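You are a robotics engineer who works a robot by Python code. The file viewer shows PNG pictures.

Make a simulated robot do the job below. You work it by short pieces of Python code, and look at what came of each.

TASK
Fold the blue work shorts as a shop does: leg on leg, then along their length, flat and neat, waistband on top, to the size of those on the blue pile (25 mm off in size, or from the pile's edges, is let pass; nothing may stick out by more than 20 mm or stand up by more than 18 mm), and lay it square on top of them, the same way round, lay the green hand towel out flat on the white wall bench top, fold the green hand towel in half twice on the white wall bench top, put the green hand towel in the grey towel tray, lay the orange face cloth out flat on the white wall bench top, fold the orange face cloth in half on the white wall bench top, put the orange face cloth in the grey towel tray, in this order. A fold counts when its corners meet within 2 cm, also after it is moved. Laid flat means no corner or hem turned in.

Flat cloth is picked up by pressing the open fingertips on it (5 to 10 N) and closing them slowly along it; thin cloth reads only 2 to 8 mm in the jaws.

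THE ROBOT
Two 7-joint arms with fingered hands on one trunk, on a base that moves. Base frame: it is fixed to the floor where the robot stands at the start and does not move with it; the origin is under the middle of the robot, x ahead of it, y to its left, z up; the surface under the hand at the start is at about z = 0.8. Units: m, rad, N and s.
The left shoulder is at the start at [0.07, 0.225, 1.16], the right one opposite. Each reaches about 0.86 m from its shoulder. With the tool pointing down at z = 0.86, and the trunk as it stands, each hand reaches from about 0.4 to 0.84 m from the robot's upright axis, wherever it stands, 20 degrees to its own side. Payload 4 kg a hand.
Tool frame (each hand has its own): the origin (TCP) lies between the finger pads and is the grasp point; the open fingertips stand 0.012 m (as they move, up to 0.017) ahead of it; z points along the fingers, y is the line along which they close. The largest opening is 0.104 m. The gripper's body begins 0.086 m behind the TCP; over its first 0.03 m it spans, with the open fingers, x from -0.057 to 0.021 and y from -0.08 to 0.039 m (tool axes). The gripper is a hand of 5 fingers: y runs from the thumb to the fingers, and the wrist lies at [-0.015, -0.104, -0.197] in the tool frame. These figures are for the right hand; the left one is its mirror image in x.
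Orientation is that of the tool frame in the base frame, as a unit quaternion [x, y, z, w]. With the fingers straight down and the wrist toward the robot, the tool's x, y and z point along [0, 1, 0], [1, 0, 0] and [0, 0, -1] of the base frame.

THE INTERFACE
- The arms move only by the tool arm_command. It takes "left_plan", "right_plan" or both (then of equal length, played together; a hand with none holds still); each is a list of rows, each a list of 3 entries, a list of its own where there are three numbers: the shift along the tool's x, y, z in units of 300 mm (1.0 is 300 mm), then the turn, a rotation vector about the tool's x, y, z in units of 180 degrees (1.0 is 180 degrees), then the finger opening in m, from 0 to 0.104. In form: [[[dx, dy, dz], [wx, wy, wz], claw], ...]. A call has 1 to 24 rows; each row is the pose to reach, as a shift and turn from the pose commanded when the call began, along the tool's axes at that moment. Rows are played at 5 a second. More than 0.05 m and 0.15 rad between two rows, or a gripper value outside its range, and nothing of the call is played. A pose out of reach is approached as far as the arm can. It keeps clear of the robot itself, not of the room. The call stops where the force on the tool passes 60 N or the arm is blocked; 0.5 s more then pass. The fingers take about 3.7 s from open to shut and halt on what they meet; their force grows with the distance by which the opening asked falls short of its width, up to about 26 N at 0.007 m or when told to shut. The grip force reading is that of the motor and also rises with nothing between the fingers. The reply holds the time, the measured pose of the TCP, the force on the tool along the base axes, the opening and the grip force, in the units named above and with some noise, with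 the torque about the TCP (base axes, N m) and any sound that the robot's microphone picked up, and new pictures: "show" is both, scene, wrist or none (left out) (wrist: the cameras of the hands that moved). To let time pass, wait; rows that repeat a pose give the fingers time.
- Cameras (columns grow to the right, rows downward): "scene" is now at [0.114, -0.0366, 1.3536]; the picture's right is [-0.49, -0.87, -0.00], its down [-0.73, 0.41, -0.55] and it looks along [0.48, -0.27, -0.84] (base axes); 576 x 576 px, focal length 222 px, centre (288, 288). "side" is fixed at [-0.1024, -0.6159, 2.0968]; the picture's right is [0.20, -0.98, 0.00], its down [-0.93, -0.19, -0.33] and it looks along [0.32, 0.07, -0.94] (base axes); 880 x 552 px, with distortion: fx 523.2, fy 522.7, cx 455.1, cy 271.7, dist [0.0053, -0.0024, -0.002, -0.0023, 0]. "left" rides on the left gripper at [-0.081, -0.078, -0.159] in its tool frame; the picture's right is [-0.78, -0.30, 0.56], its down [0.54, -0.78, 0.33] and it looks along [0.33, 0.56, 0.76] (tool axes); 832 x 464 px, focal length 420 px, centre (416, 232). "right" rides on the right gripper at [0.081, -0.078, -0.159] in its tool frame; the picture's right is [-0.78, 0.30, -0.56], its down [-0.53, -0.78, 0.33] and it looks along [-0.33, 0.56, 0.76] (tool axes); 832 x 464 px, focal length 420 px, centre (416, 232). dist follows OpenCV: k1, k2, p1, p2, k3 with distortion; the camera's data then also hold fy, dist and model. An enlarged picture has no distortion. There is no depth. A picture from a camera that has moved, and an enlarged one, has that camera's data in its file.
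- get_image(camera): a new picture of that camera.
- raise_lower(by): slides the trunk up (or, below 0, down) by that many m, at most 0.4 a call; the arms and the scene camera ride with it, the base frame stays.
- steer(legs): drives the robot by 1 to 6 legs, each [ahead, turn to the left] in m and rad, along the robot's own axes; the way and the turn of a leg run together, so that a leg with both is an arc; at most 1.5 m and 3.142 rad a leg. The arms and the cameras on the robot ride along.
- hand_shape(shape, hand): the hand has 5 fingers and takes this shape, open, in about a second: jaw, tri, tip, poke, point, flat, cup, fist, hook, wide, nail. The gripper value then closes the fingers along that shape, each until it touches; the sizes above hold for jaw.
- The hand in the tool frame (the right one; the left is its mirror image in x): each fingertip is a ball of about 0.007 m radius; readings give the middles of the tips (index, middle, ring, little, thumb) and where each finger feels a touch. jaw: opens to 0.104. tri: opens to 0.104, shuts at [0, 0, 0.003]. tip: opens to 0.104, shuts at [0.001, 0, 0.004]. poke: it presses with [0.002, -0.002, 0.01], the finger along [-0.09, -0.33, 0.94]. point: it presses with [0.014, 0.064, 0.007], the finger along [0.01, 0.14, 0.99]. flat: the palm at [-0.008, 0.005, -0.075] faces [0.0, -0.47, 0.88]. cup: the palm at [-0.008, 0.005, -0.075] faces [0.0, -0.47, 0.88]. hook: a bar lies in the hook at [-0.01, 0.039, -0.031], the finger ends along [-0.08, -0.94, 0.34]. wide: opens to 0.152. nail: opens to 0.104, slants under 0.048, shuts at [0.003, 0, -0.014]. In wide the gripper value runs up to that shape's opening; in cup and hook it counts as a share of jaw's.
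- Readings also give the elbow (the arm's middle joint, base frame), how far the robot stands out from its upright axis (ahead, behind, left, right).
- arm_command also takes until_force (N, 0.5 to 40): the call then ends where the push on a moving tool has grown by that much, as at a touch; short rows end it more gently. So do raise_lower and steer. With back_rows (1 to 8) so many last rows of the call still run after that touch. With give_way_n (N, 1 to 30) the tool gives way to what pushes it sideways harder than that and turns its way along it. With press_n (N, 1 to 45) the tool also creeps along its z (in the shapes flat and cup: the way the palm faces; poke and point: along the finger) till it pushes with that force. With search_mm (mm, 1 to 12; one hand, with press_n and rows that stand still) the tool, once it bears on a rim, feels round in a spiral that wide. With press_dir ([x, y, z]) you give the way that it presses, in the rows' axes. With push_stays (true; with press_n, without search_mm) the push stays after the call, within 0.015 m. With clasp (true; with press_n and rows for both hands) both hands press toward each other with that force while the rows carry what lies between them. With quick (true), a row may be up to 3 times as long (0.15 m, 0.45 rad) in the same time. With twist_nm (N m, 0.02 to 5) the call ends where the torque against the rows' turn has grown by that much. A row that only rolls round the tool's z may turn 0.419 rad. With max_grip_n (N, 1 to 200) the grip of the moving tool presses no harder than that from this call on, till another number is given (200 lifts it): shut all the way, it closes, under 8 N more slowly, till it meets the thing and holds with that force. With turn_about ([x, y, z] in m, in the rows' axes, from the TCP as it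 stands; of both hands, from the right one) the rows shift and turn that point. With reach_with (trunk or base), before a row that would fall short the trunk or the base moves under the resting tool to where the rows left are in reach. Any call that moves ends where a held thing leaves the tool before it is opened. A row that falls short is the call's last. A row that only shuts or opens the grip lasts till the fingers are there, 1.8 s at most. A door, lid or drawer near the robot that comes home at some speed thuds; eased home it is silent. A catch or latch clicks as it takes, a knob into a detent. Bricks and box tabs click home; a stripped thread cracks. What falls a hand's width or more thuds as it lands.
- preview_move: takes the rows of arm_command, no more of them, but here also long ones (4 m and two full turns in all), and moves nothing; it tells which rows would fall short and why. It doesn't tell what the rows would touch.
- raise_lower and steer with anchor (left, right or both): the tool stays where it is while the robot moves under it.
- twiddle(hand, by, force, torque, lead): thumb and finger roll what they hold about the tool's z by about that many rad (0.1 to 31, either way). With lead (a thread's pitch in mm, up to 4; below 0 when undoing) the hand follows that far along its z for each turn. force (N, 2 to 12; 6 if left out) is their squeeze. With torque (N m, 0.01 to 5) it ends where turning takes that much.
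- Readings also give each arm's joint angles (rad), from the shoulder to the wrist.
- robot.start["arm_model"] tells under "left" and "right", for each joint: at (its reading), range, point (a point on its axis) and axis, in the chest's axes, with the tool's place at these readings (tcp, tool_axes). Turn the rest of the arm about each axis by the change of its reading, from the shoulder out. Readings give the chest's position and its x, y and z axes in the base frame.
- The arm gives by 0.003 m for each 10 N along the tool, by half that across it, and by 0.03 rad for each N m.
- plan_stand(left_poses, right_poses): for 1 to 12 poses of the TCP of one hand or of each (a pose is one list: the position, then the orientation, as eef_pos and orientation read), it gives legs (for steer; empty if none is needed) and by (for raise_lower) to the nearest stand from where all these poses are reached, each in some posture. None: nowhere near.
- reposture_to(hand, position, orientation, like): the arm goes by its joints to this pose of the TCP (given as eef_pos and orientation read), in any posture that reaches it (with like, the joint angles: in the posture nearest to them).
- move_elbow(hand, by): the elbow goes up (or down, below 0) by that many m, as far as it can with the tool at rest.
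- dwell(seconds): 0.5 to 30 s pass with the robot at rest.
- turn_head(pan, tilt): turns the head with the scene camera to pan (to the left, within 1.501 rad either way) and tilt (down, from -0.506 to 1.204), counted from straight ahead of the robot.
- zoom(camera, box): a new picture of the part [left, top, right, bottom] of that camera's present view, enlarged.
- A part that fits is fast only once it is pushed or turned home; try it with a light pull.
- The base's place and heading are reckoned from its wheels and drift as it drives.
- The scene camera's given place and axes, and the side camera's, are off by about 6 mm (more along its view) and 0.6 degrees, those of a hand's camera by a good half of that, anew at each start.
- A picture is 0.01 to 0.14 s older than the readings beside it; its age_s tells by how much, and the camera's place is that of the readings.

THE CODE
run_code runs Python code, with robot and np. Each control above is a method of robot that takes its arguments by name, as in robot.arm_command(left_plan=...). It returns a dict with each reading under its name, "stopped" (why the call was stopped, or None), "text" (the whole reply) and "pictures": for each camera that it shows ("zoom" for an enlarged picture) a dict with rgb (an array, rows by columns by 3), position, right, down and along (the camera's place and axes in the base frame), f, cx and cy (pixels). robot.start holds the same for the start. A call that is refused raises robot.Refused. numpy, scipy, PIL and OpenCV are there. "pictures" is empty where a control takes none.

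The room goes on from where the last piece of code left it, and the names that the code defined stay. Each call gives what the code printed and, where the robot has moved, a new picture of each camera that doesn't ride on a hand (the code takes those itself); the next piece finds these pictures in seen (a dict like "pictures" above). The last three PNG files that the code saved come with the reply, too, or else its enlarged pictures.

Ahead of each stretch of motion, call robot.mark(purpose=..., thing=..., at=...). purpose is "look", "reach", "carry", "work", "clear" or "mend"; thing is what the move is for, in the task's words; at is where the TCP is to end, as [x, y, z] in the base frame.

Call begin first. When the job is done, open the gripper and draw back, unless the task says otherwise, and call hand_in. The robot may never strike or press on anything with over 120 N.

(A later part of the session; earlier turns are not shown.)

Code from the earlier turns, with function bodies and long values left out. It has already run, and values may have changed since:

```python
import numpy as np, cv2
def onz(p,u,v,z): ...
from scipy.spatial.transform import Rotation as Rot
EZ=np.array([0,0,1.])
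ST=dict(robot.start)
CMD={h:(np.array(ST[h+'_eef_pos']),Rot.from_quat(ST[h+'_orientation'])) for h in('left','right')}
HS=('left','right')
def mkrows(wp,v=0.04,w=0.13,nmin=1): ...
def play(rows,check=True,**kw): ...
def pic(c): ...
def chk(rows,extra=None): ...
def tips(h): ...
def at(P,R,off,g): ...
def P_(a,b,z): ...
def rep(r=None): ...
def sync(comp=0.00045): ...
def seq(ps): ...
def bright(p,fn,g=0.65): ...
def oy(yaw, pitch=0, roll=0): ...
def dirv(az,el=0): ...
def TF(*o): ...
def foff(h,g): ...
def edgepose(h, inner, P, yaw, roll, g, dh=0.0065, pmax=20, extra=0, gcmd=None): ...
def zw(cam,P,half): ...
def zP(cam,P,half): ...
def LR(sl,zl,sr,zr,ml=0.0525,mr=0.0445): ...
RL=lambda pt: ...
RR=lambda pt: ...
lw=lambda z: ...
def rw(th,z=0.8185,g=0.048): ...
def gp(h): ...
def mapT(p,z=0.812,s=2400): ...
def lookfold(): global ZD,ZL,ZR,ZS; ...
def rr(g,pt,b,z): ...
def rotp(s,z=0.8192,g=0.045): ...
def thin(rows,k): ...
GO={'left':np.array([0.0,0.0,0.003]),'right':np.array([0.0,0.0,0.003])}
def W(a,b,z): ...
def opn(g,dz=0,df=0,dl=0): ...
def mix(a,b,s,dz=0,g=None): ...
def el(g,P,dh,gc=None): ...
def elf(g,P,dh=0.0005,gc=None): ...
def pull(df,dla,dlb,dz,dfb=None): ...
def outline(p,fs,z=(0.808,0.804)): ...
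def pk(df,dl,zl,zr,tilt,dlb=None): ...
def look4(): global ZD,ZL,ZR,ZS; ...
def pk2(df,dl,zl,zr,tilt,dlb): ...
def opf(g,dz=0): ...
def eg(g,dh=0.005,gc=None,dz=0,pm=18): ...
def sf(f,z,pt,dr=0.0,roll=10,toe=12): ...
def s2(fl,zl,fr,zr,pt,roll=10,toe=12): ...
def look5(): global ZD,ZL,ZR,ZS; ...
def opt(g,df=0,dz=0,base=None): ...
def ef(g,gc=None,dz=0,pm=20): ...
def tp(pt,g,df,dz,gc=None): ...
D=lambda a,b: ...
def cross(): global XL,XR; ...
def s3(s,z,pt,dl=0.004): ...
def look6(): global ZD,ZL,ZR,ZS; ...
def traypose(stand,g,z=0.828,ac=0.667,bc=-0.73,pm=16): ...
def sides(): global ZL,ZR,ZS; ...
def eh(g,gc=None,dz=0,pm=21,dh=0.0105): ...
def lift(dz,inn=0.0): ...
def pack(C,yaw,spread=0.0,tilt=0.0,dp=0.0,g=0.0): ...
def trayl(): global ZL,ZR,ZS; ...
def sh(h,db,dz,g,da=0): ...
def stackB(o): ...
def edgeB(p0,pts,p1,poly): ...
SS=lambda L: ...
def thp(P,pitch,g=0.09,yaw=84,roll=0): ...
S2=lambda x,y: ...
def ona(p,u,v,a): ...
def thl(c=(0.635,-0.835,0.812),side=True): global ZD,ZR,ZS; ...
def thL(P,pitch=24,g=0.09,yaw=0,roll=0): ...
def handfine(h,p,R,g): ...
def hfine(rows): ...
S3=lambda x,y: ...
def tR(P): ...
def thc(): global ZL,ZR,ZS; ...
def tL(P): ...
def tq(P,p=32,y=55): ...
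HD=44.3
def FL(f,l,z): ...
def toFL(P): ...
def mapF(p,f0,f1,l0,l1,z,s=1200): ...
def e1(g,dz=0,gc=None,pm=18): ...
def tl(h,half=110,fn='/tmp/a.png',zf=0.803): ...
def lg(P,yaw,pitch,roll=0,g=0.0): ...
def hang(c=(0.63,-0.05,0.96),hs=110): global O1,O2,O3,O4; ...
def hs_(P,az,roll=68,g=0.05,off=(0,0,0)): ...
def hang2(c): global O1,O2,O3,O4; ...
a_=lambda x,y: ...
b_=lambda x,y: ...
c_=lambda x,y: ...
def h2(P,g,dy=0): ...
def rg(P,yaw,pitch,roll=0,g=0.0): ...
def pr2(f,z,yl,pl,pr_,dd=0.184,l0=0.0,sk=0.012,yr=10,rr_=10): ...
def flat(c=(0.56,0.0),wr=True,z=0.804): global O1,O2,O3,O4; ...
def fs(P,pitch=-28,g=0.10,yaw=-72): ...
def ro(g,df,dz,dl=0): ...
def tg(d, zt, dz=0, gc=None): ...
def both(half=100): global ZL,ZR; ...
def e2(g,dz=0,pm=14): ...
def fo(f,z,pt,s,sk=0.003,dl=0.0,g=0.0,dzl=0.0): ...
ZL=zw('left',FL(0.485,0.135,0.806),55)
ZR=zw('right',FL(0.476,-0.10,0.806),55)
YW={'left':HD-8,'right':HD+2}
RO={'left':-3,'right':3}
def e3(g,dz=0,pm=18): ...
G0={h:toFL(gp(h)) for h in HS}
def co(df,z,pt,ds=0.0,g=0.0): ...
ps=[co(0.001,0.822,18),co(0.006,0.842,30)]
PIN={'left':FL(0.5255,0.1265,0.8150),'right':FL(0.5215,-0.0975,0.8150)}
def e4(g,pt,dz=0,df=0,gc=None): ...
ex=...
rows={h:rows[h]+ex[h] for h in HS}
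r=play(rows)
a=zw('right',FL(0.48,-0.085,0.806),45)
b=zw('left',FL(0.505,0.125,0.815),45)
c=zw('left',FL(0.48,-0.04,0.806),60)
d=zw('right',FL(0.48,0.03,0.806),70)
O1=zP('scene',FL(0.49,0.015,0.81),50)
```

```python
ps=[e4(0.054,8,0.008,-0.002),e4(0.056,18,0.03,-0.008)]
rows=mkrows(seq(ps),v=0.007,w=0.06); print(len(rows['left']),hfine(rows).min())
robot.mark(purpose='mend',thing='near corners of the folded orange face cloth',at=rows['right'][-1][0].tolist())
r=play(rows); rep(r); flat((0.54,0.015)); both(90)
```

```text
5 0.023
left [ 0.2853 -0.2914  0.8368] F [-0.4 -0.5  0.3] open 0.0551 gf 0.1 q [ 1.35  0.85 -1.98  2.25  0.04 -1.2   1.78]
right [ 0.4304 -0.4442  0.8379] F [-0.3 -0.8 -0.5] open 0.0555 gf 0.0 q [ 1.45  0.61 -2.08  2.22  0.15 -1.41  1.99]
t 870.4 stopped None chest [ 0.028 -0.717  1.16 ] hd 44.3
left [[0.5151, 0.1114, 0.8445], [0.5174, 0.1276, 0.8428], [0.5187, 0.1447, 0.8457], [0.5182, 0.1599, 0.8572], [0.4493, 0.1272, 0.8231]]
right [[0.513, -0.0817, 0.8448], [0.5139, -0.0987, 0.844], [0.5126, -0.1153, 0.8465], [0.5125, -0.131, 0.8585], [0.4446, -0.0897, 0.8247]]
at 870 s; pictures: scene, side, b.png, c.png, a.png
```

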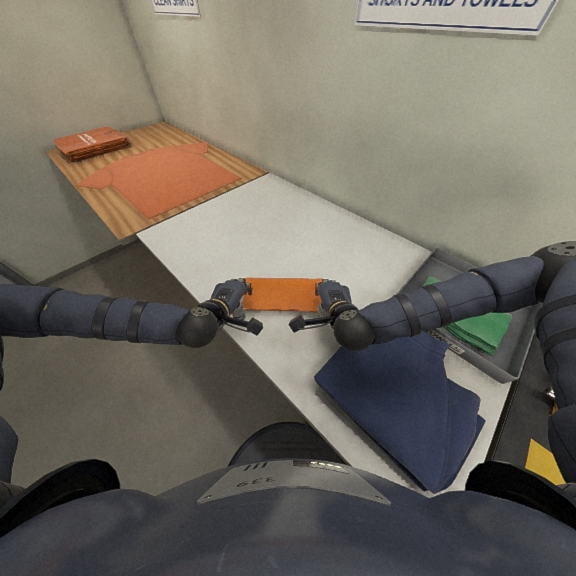

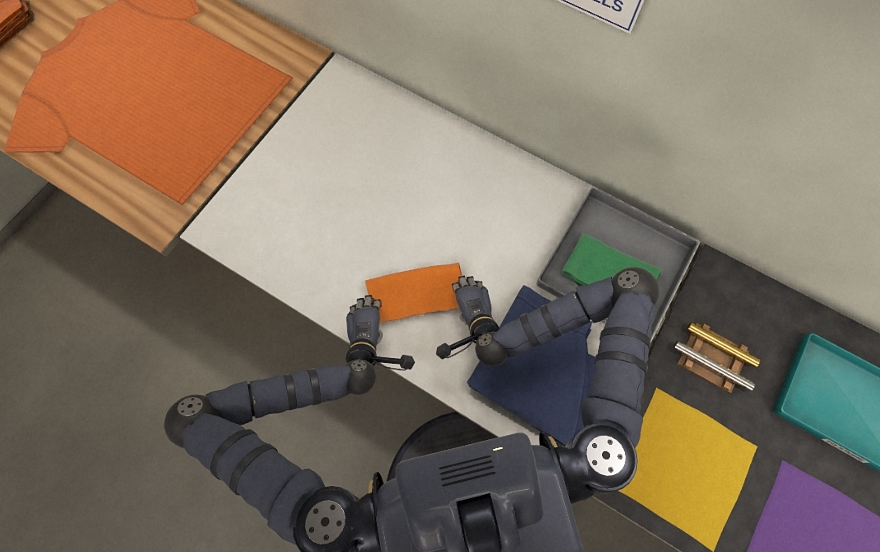

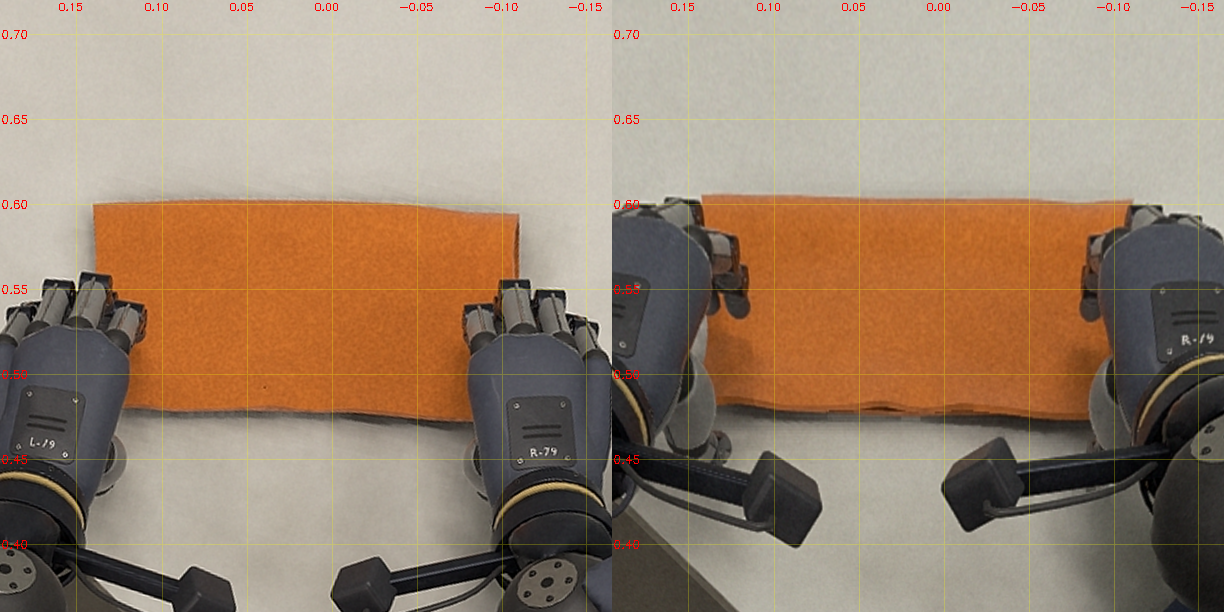

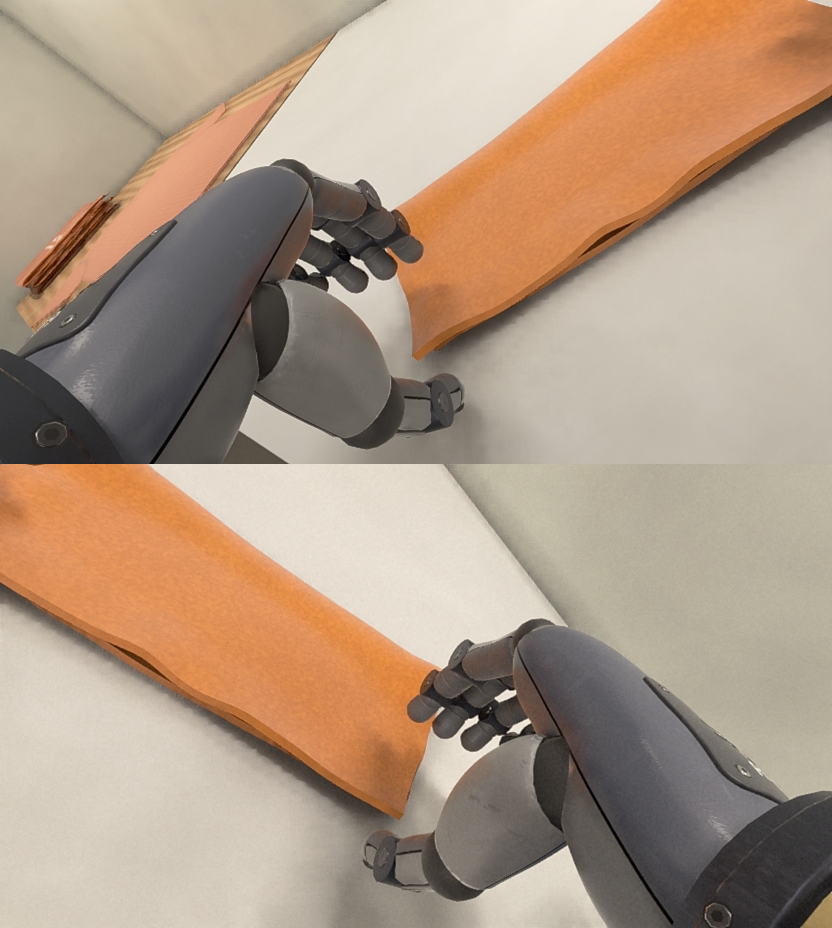

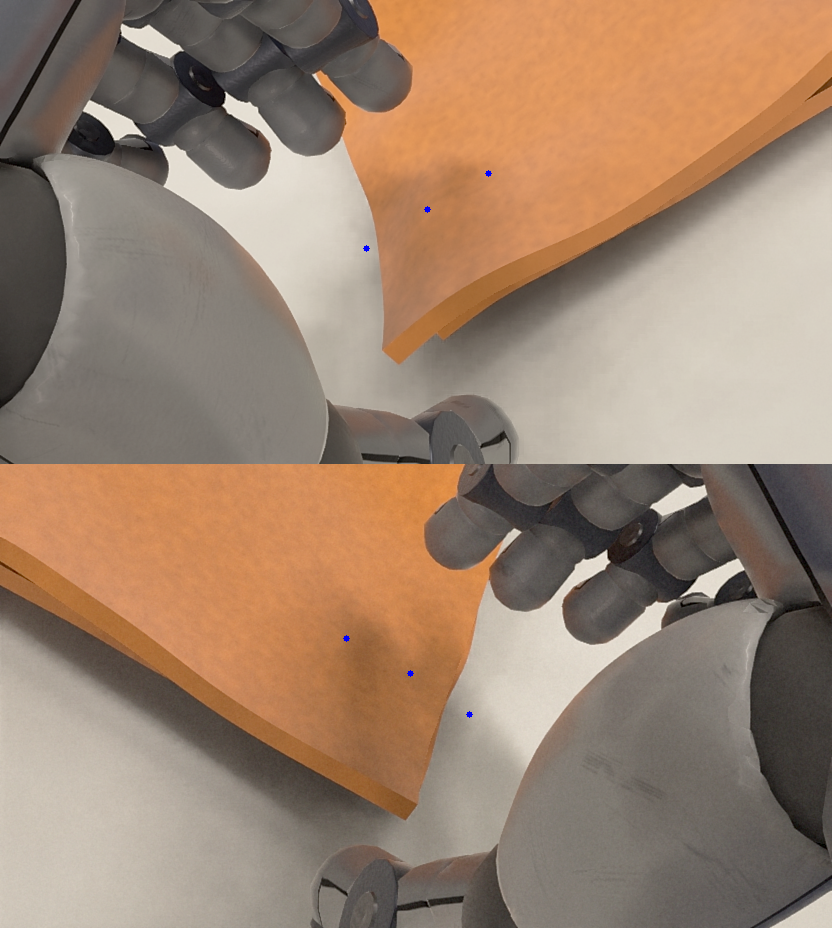

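```python
print('Ltop',toFL(onz(ZL,391,356,0.812)).round(4),'Lbot',toFL(onz(ZL,441,335,0.807)).round(4),'Rtop',toFL(onz(ZR,411,812-464,0.806)).round(4))
PIN={'left':FL(0.550,0.120,0.8142),'right':FL(0.544,-0.089,0.8142)}; YW={'left':HD-7,'right':HD+2}; RO={'left':-3,'right':3}
def e5(g,dz=0,pm=12,df=0,ex=0): return {h:edgepose(h,'t',PIN[h]+EZ*dz+dirv(HD)*df,YW[h],RO[h],g,dh=0.0057,pmax=pm,extra=ex) for h in HS}
ps=[e5(0.055,0.024,df=-0.088,ex=18),e5(0.053,0.030,df=-0.035,ex=6),e5(0.052,0.018)]
rows=mkrows(seq(ps),v=0.018,w=0.07)
cl_=seq([e5(g,-0.0018) for g in list(np.arange(0.05,0.004,-0.005))])
print(len(rows['left']),hfine(rows),hfine(cl_),chk(rows,cl_))
robot.mark(purpose='reach',thing='fold of the orange face cloth',at=e5(0.052)['right'][0].tolist())
r=play(rows); rep(r); both(110)
```

```text
Ltop [0.4814 0.1419 0.812 ] Lbot [0.4829 0.1327 0.807 ] Rtop [ 0.479  -0.1043  0.806 ]
7 [0.022 0.018 0.017 0.016 0.014 0.013 0.012] [0.012 0.012 0.013 0.013 0.013 0.013 0.013 0.013 0.012 0.012] every row is in reach
left [ 0.362  -0.2234  0.831 ] F [0.8 0.8 0.7] open 0.0517 gf 0.2 q [ 1.55  0.63 -1.93  1.72  0.92 -0.9   1.29]
right [ 0.5013 -0.3746  0.8324] F [-1.  -0.3  1.4] open 0.0528 gf 0.2 q [ 1.58  0.52 -1.97  1.71  0.9  -0.99  1.48]
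t 872.3 stopped None chest [ 0.027 -0.717  1.157] hd 44.3
left [[0.6152, 0.1064, 0.8259], [0.6172, 0.1233, 0.8242], [0.6201, 0.1412, 0.8273], [0.6243, 0.1557, 0.8383], [0.5496, 0.1211, 0.831]]
right [[0.6102, -0.0823, 0.8268], [0.6106, -0.0979, 0.8261], [0.6123, -0.1155, 0.828], [0.6141, -0.1305, 0.8394], [0.5432, -0.0893, 0.8311]]
at 872 s; pictures: scene, side, a.png
```

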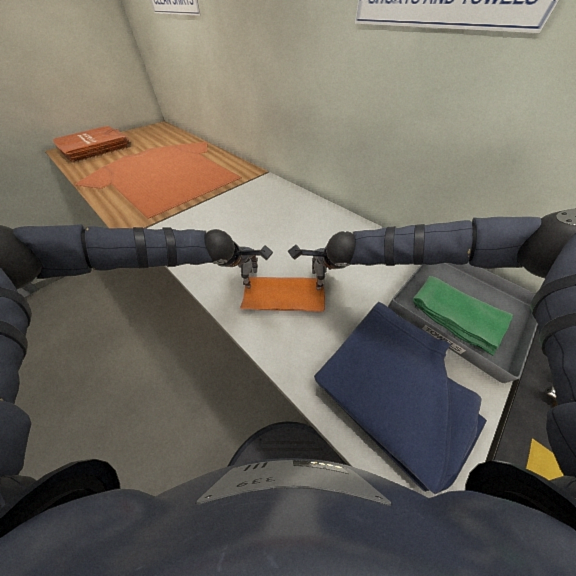

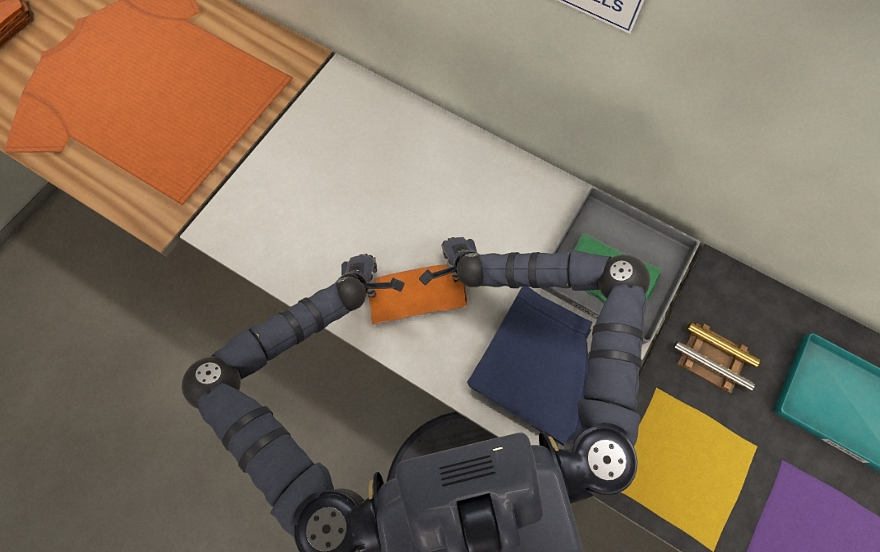

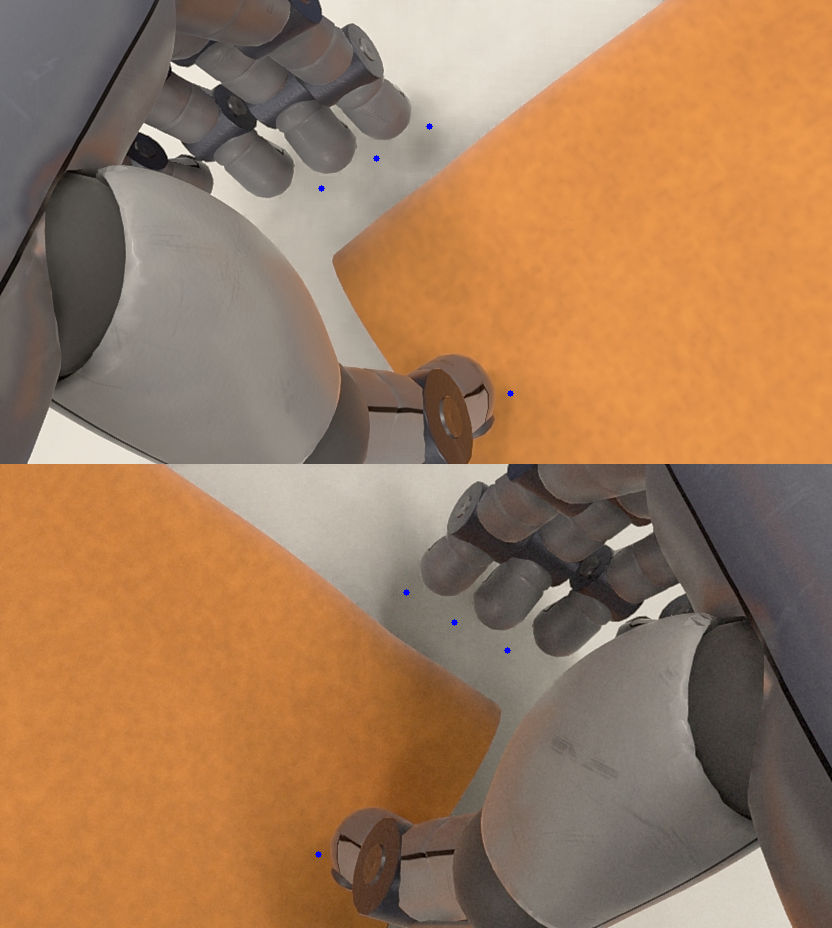

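```python
for z in (0.808,0.814): print('apex L',toFL(onz(ZL,333,260,z)).round(4),toFL(onz(ZL,450,163,z)).round(4),'R',toFL(onz(ZR,500,710-464,z)).round(4),toFL(onz(ZR,390,633-464,z)).round(4))
a=zP('scene',FL(0.50,-0.09,0.806),24); b=zP('scene',FL(0.50,0.12,0.806),24)
bright({'rgb':np.hstack([b['rgb'],a['rgb']])},'/tmp/a.png',0.6)
O2=zP('side',FL(0.52,0.015,0.81),46); bright(O2,'/tmp/b.png',0.6)
```

```text
apex L [0.5988 0.1444 0.808 ] [0.6009 0.1052 0.808 ] R [ 0.5941 -0.1169  0.808 ] [ 0.5958 -0.0812  0.808 ]
apex L [0.596  0.1415 0.814 ] [0.5979 0.1035 0.814 ] R [ 0.5913 -0.1137  0.814 ] [ 0.593  -0.0792  0.814 ]
at 872 s; pictures: a.png, b.png
```

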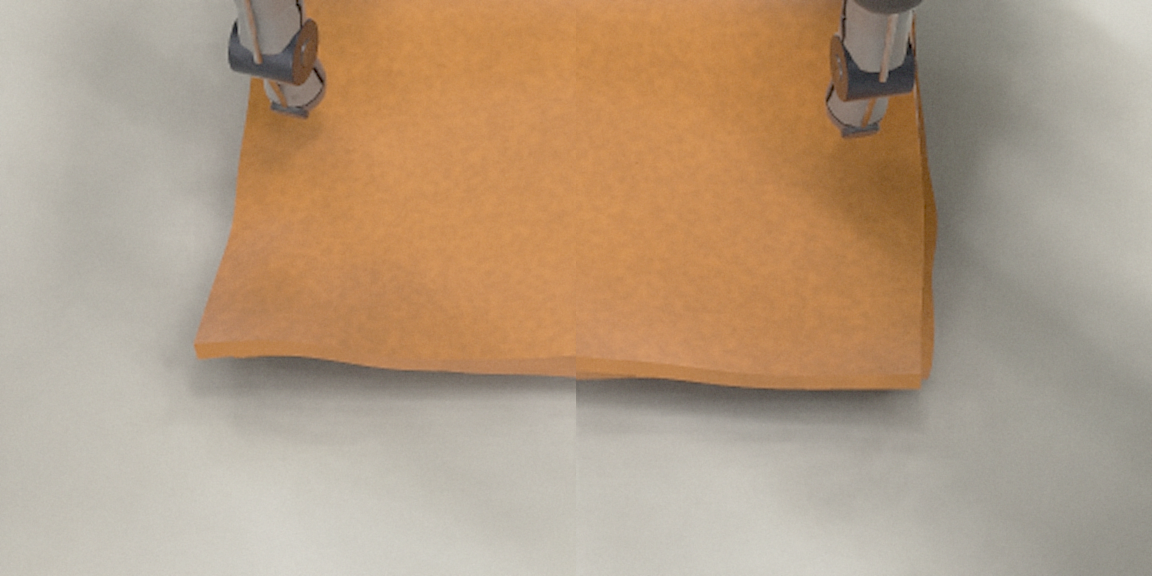

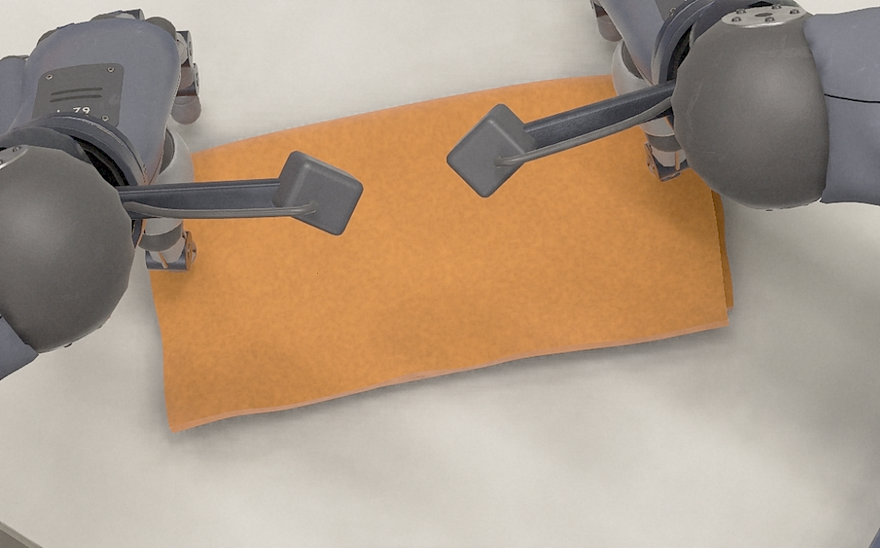

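```python
PIN={'left':FL(0.550,0.1205,0.8142),'right':FL(0.5445,-0.091,0.8142)}
rows=seq([e5(0.052,0.010),e5(0.052,0.004),e5(0.052,0.0),e5(0.052,-0.0018),e5(0.052,-0.0018)])
robot.mark(purpose='work',thing='fold of the orange face cloth',at=e5(0.016)['right'][0].tolist())
r=play(rows); print({h:(r[h+'_force'][2],np.array([toFL(x) for x in tips(h)]).round(4)[[0,1,4],2].tolist()) for h in HS})
r=play(seq([e5(g,-0.002) for g in (0.047,0.042,0.037,0.032,0.028)])); rep(r); flat((0.55,0.015),wr=False); both(90)
```

```text
{'left': (5.8, [0.8095, 0.8077, 0.8144]), 'right': (6.7, [0.8092, 0.8086, 0.8132])}
left [ 0.353  -0.23    0.8137] F [1.7 0.6 5.3] open 0.0198 gf 2.9 q [ 1.51  0.63 -1.94  1.7   0.9  -0.9   1.3 ]
right [ 0.4956 -0.384   0.8138] F [1.  1.3 4.3] open 0.0182 gf 3.2 q [ 1.54  0.52 -1.98  1.7   0.88 -0.97  1.49]
t 875.1 stopped None chest [ 0.027 -0.717  1.164] hd 44.3
left [[0.5874, 0.1104, 0.8081], [0.5898, 0.1272, 0.8088], [0.5883, 0.1448, 0.8107], [0.5928, 0.1601, 0.8219], [0.5653, 0.1192, 0.8138]]
right [[0.5816, -0.0848, 0.8096], [0.5834, -0.101, 0.8086], [0.5812, -0.1189, 0.8112], [0.5849, -0.1345, 0.8227], [0.5604, -0.0902, 0.8141]]
at 876 s; pictures: scene, side, b.png, a.png
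```

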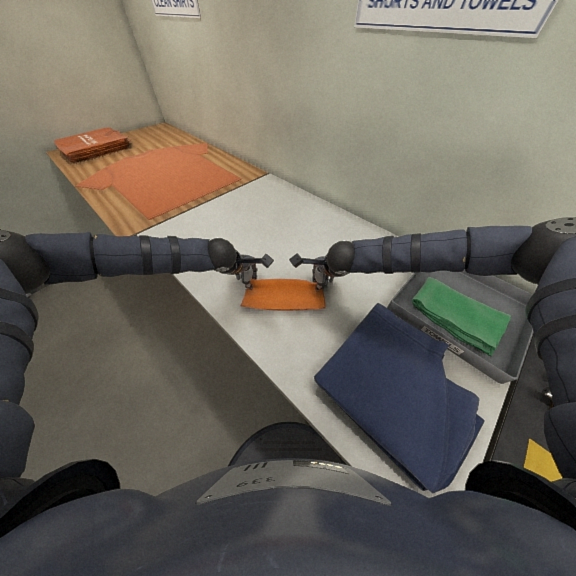

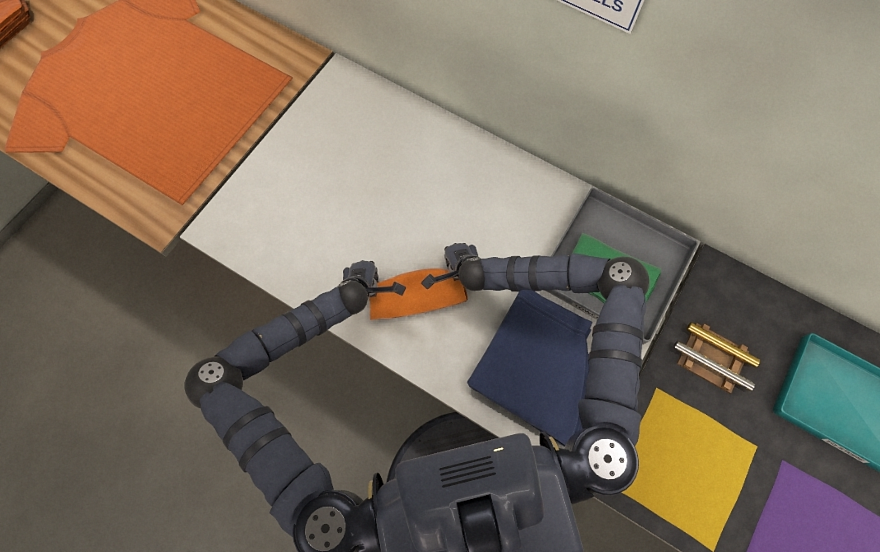

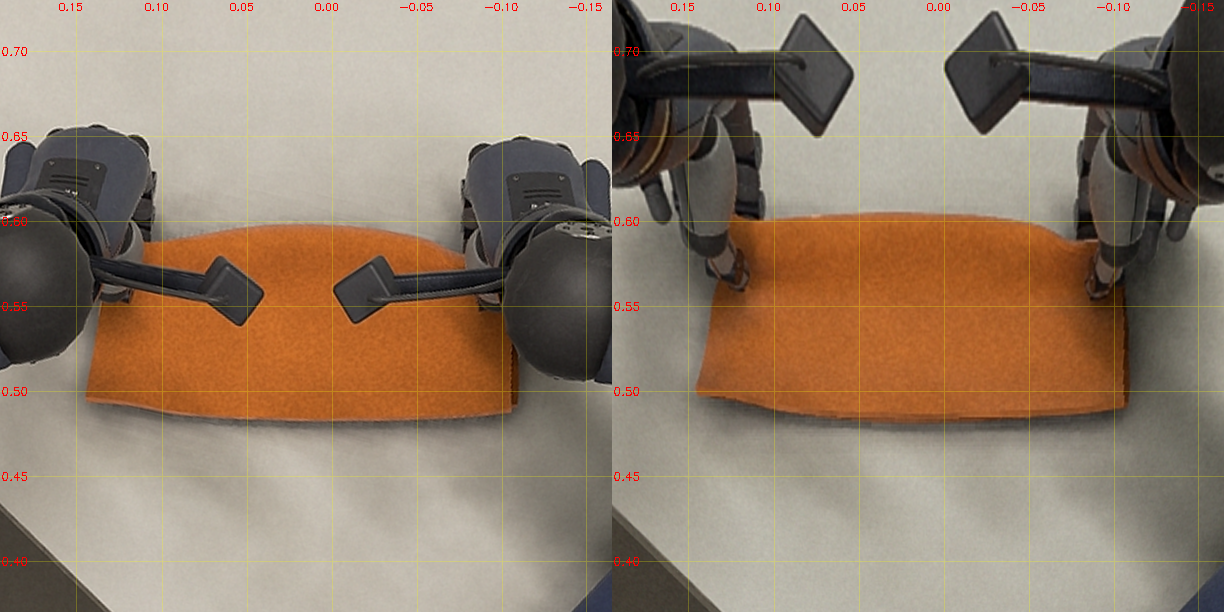

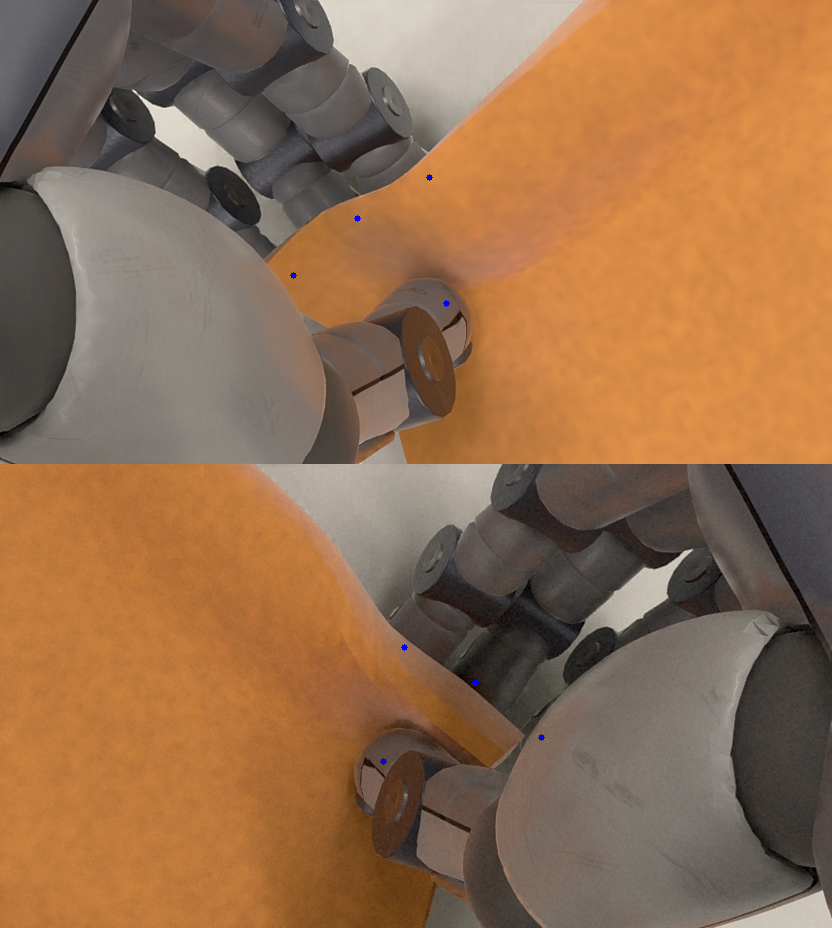

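```python
rows={h:[(CMD[h][0],CMD[h][1],g) for g in (0.016,0.01,0.004,0,0,0)] for h in HS}
r=play(rows); rep(r); flat((0.55,0.015),wr=False); both(80)
```

```text
left [ 0.3521 -0.2299  0.8144] F [-1.2  1.8  5.3] open 0.0065 gf 26.1 q [ 1.51  0.63 -1.94  1.71  0.91 -0.91  1.3 ]
right [ 0.4949 -0.3843  0.8148] F [ 0.  -0.3  4.5] open 0.0061 gf 26.4 q [ 1.54  0.52 -1.98  1.7   0.9  -0.97  1.48]
t 877.9 stopped None chest [ 0.027 -0.718  1.164] hd 44.3
left [[0.5825, 0.1076, 0.8097], [0.5846, 0.1291, 0.8094], [0.5815, 0.1454, 0.8123], [0.586, 0.1622, 0.824], [0.5667, 0.1165, 0.8141]]
right [[0.5773, -0.0827, 0.8091], [0.5763, -0.1024, 0.8099], [0.5733, -0.1185, 0.8126], [0.5775, -0.1334, 0.8236], [0.5594, -0.0908, 0.8142]]
at 878 s; pictures: scene, side, b.png, a.png
```

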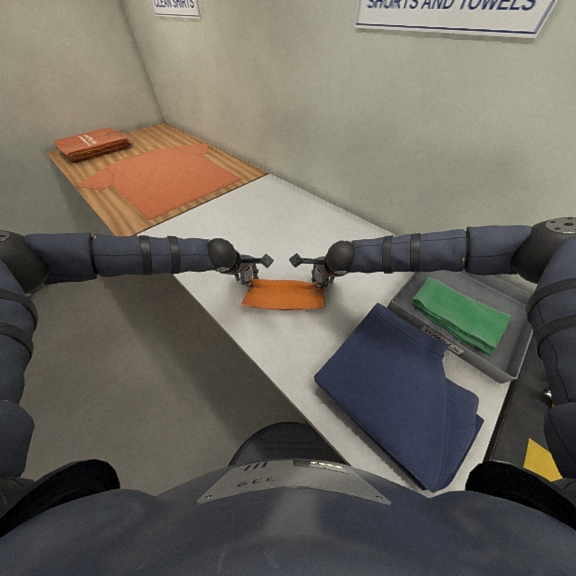

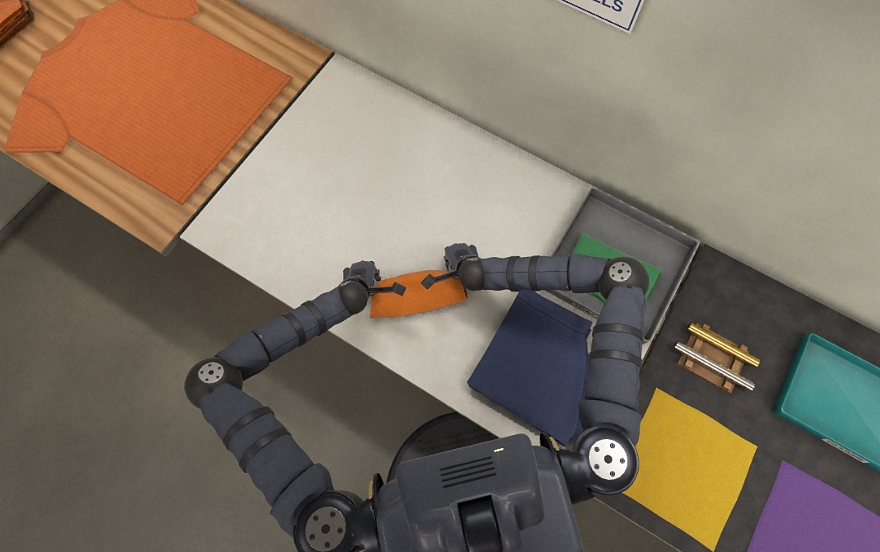

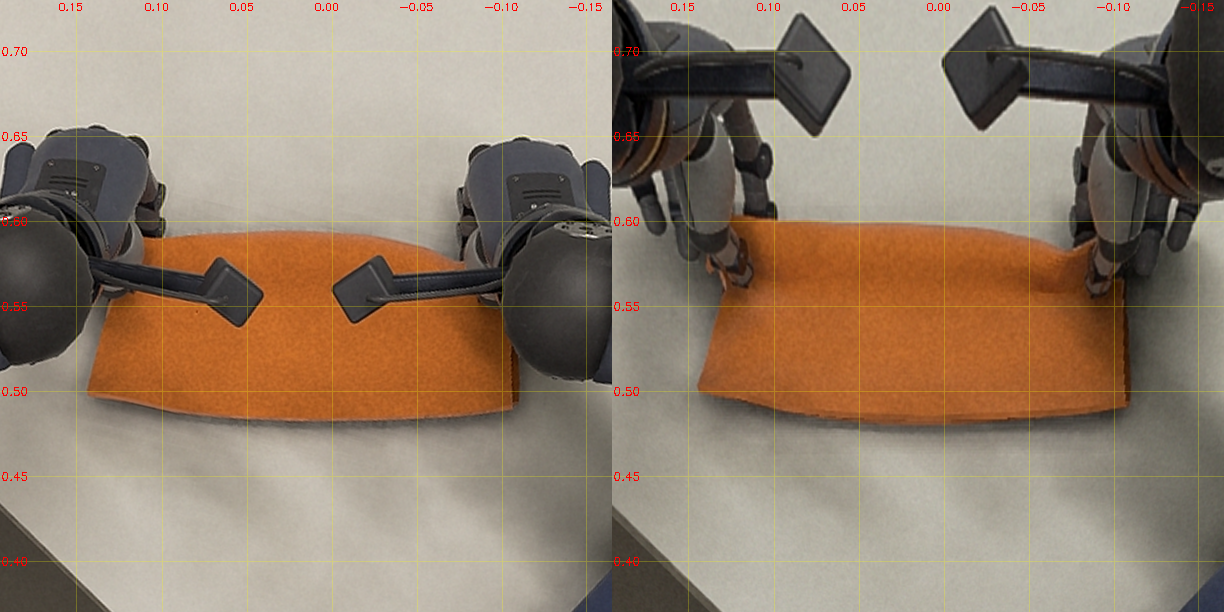

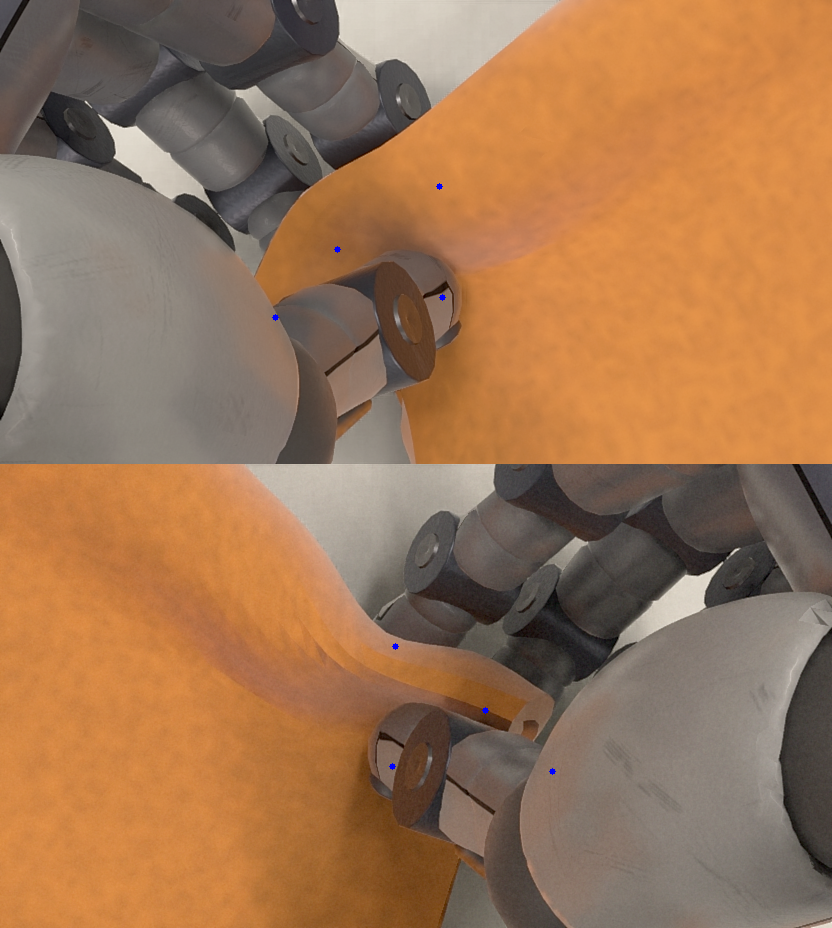

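```python
sync()
for h in HS:
    t=tips(h); GO[h]=Rot.from_quat(ST[h+'_orientation']).inv().apply((t[0]+t[1]+2*t[4])/4-np.array(ST[h+'_eef_pos']))
G0={h:toFL(gp(h)) for h in HS}; print(G0)
def co(df,z,pt,ds=0.0,g=0.0):
    return {h:at(FL(G0[h][0]+df,G0[h][1]+ds*(1 if h=='left' else -1),z),oy(YW[h],pt,RO[h]),GO[h],g) for h in HS}
ps=[co(-0.001,0.825,-5),co(-0.008,0.86,-3,0.001),co(-0.018,0.905,2,0.002)]
rows=mkrows(seq(ps),v=0.009,w=0.06); print(len(rows['left']),chk(rows),hfine(rows).min())
robot.mark(purpose='carry',thing='folded orange face cloth',at=list(map(float,P_(0.79,-0.84,0.86))))
r=play(rows); rep(r)
O1=zP('scene',FL(0.55,0.015,0.86),65); bright(O1,'/tmp/a.png',0.7)
O3=pic('right'); O4=pic('left'); bright({'rgb':np.vstack([O4['rgb'],O3['rgb']])},'/tmp/c.png',0.7)
```

```text
{'left': array([0.57516074, 0.11742859, 0.80943935]), 'right': array([ 0.56813135, -0.09170635,  0.80984245])}
11 every row is in reach 0.017
left [ 0.3377 -0.2408  0.9066] F [ 0.4  0.5 -0.5] open 0.0011 gf 26.0 q [ 1.66  0.75 -1.89  1.97  0.85 -1.02  1.38]
right [ 0.4831 -0.3987  0.9067] F [-0.9  0.9 -0.1] open 0.0053 gf 26.2 q [ 1.7   0.62 -1.93  1.97  0.84 -1.12  1.58]
t 881.0 stopped None chest [ 0.028 -0.717  1.164] hd 44.3
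at 882 s; pictures: scene, side, a.png, c.png
```

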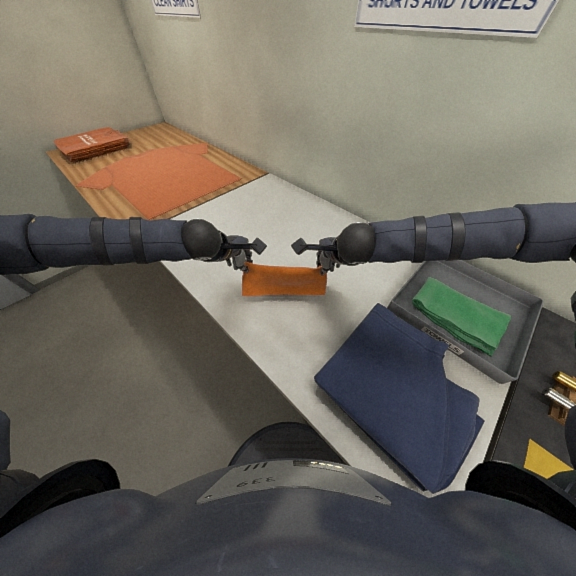

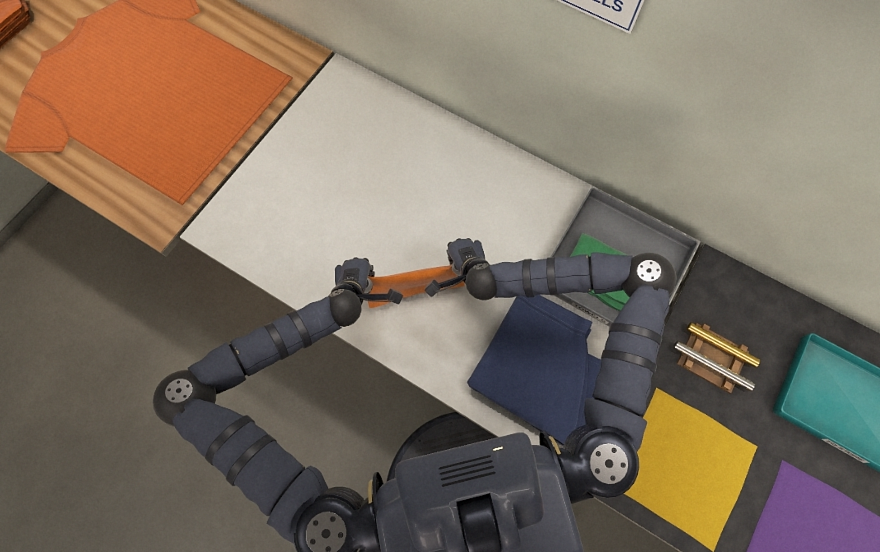

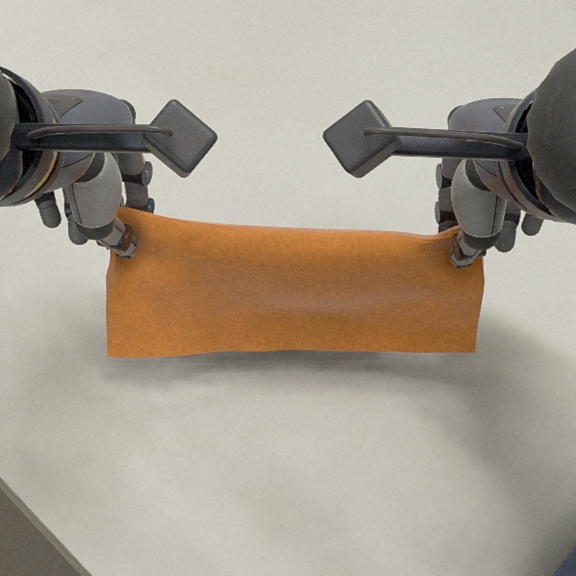

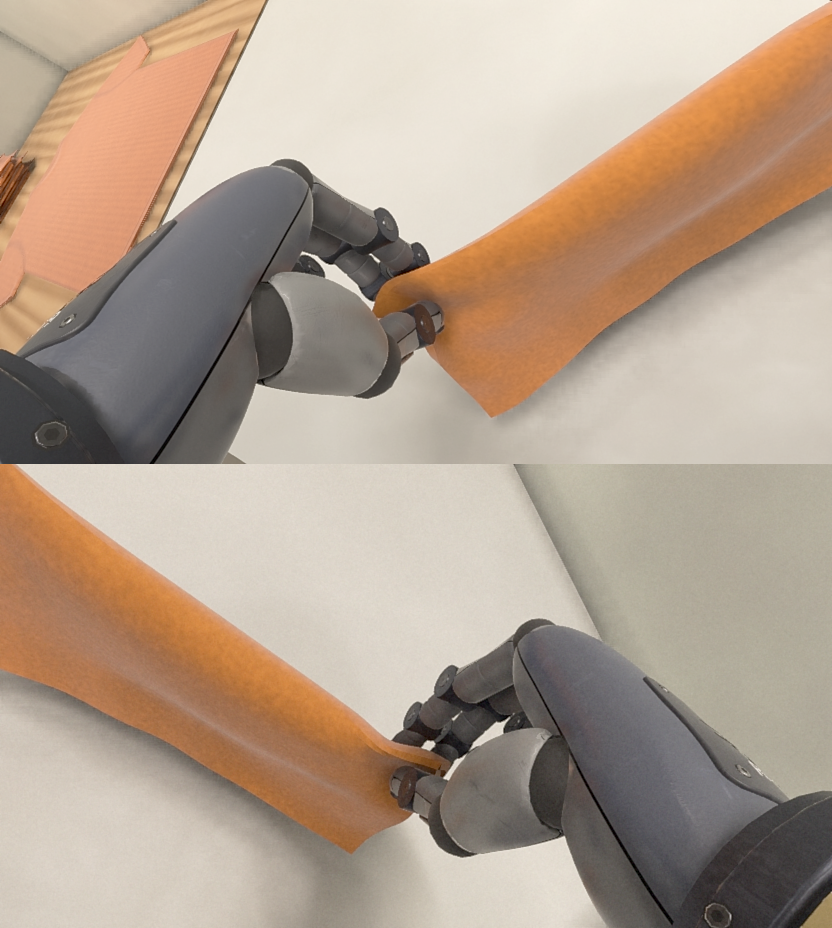

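```python
print('near L'); TF((O1,107,356),(O4,493,416)); print('near R'); TF((O1,476,351),(O3,352,853-464)); print({h:toFL(gp(h)).round(4) for h in HS})
ps=[co(-0.014,0.945,10,0.002),co(0.0,0.985,22,0.002)]
rows=mkrows(seq(ps),v=0.013,w=0.06); print(len(rows['left']),chk(rows),hfine(rows).min())
r=play(rows); rep(r)
O1=zP('scene',FL(0.58,0.015,0.94),75); bright(O1,'/tmp/a.png',0.7)
O2=zP('side',FL(0.58,0.015,0.94),60); bright(O2,'/tmp/b.png',0.7)
O3=pic('right'); O4=pic('left'); bright({'rgb':np.vstack([O4['rgb'],O3['rgb']])},'/tmp/c.png',0.7)
```

```text
near L
[0.519  0.1392 0.8261] [0.0003 0.0003]
near R
[ 0.5285 -0.1109  0.8199] [0.0005 0.0005]
{'left': array([0.5572, 0.1194, 0.905 ]), 'right': array([ 0.5501, -0.0937,  0.905 ])}
7 every row is in reach 0.026
left [ 0.3497 -0.2283  0.9844] F [-0.2  0.2 -1.7] open 0.0008 gf 26.4 q [ 1.69  0.84 -1.83  2.14  0.49 -1.08  1.56]
right [ 0.4953 -0.3863  0.9863] F [-1.7 -0.1 -1.3] open 0.0049 gf 26.2 q [ 1.76  0.67 -1.9   2.13  0.51 -1.25  1.74]
t 885.7 stopped None chest [ 0.028 -0.717  1.163] hd 44.3
at 886 s; pictures: scene, side, a.png, b.png, c.png
```

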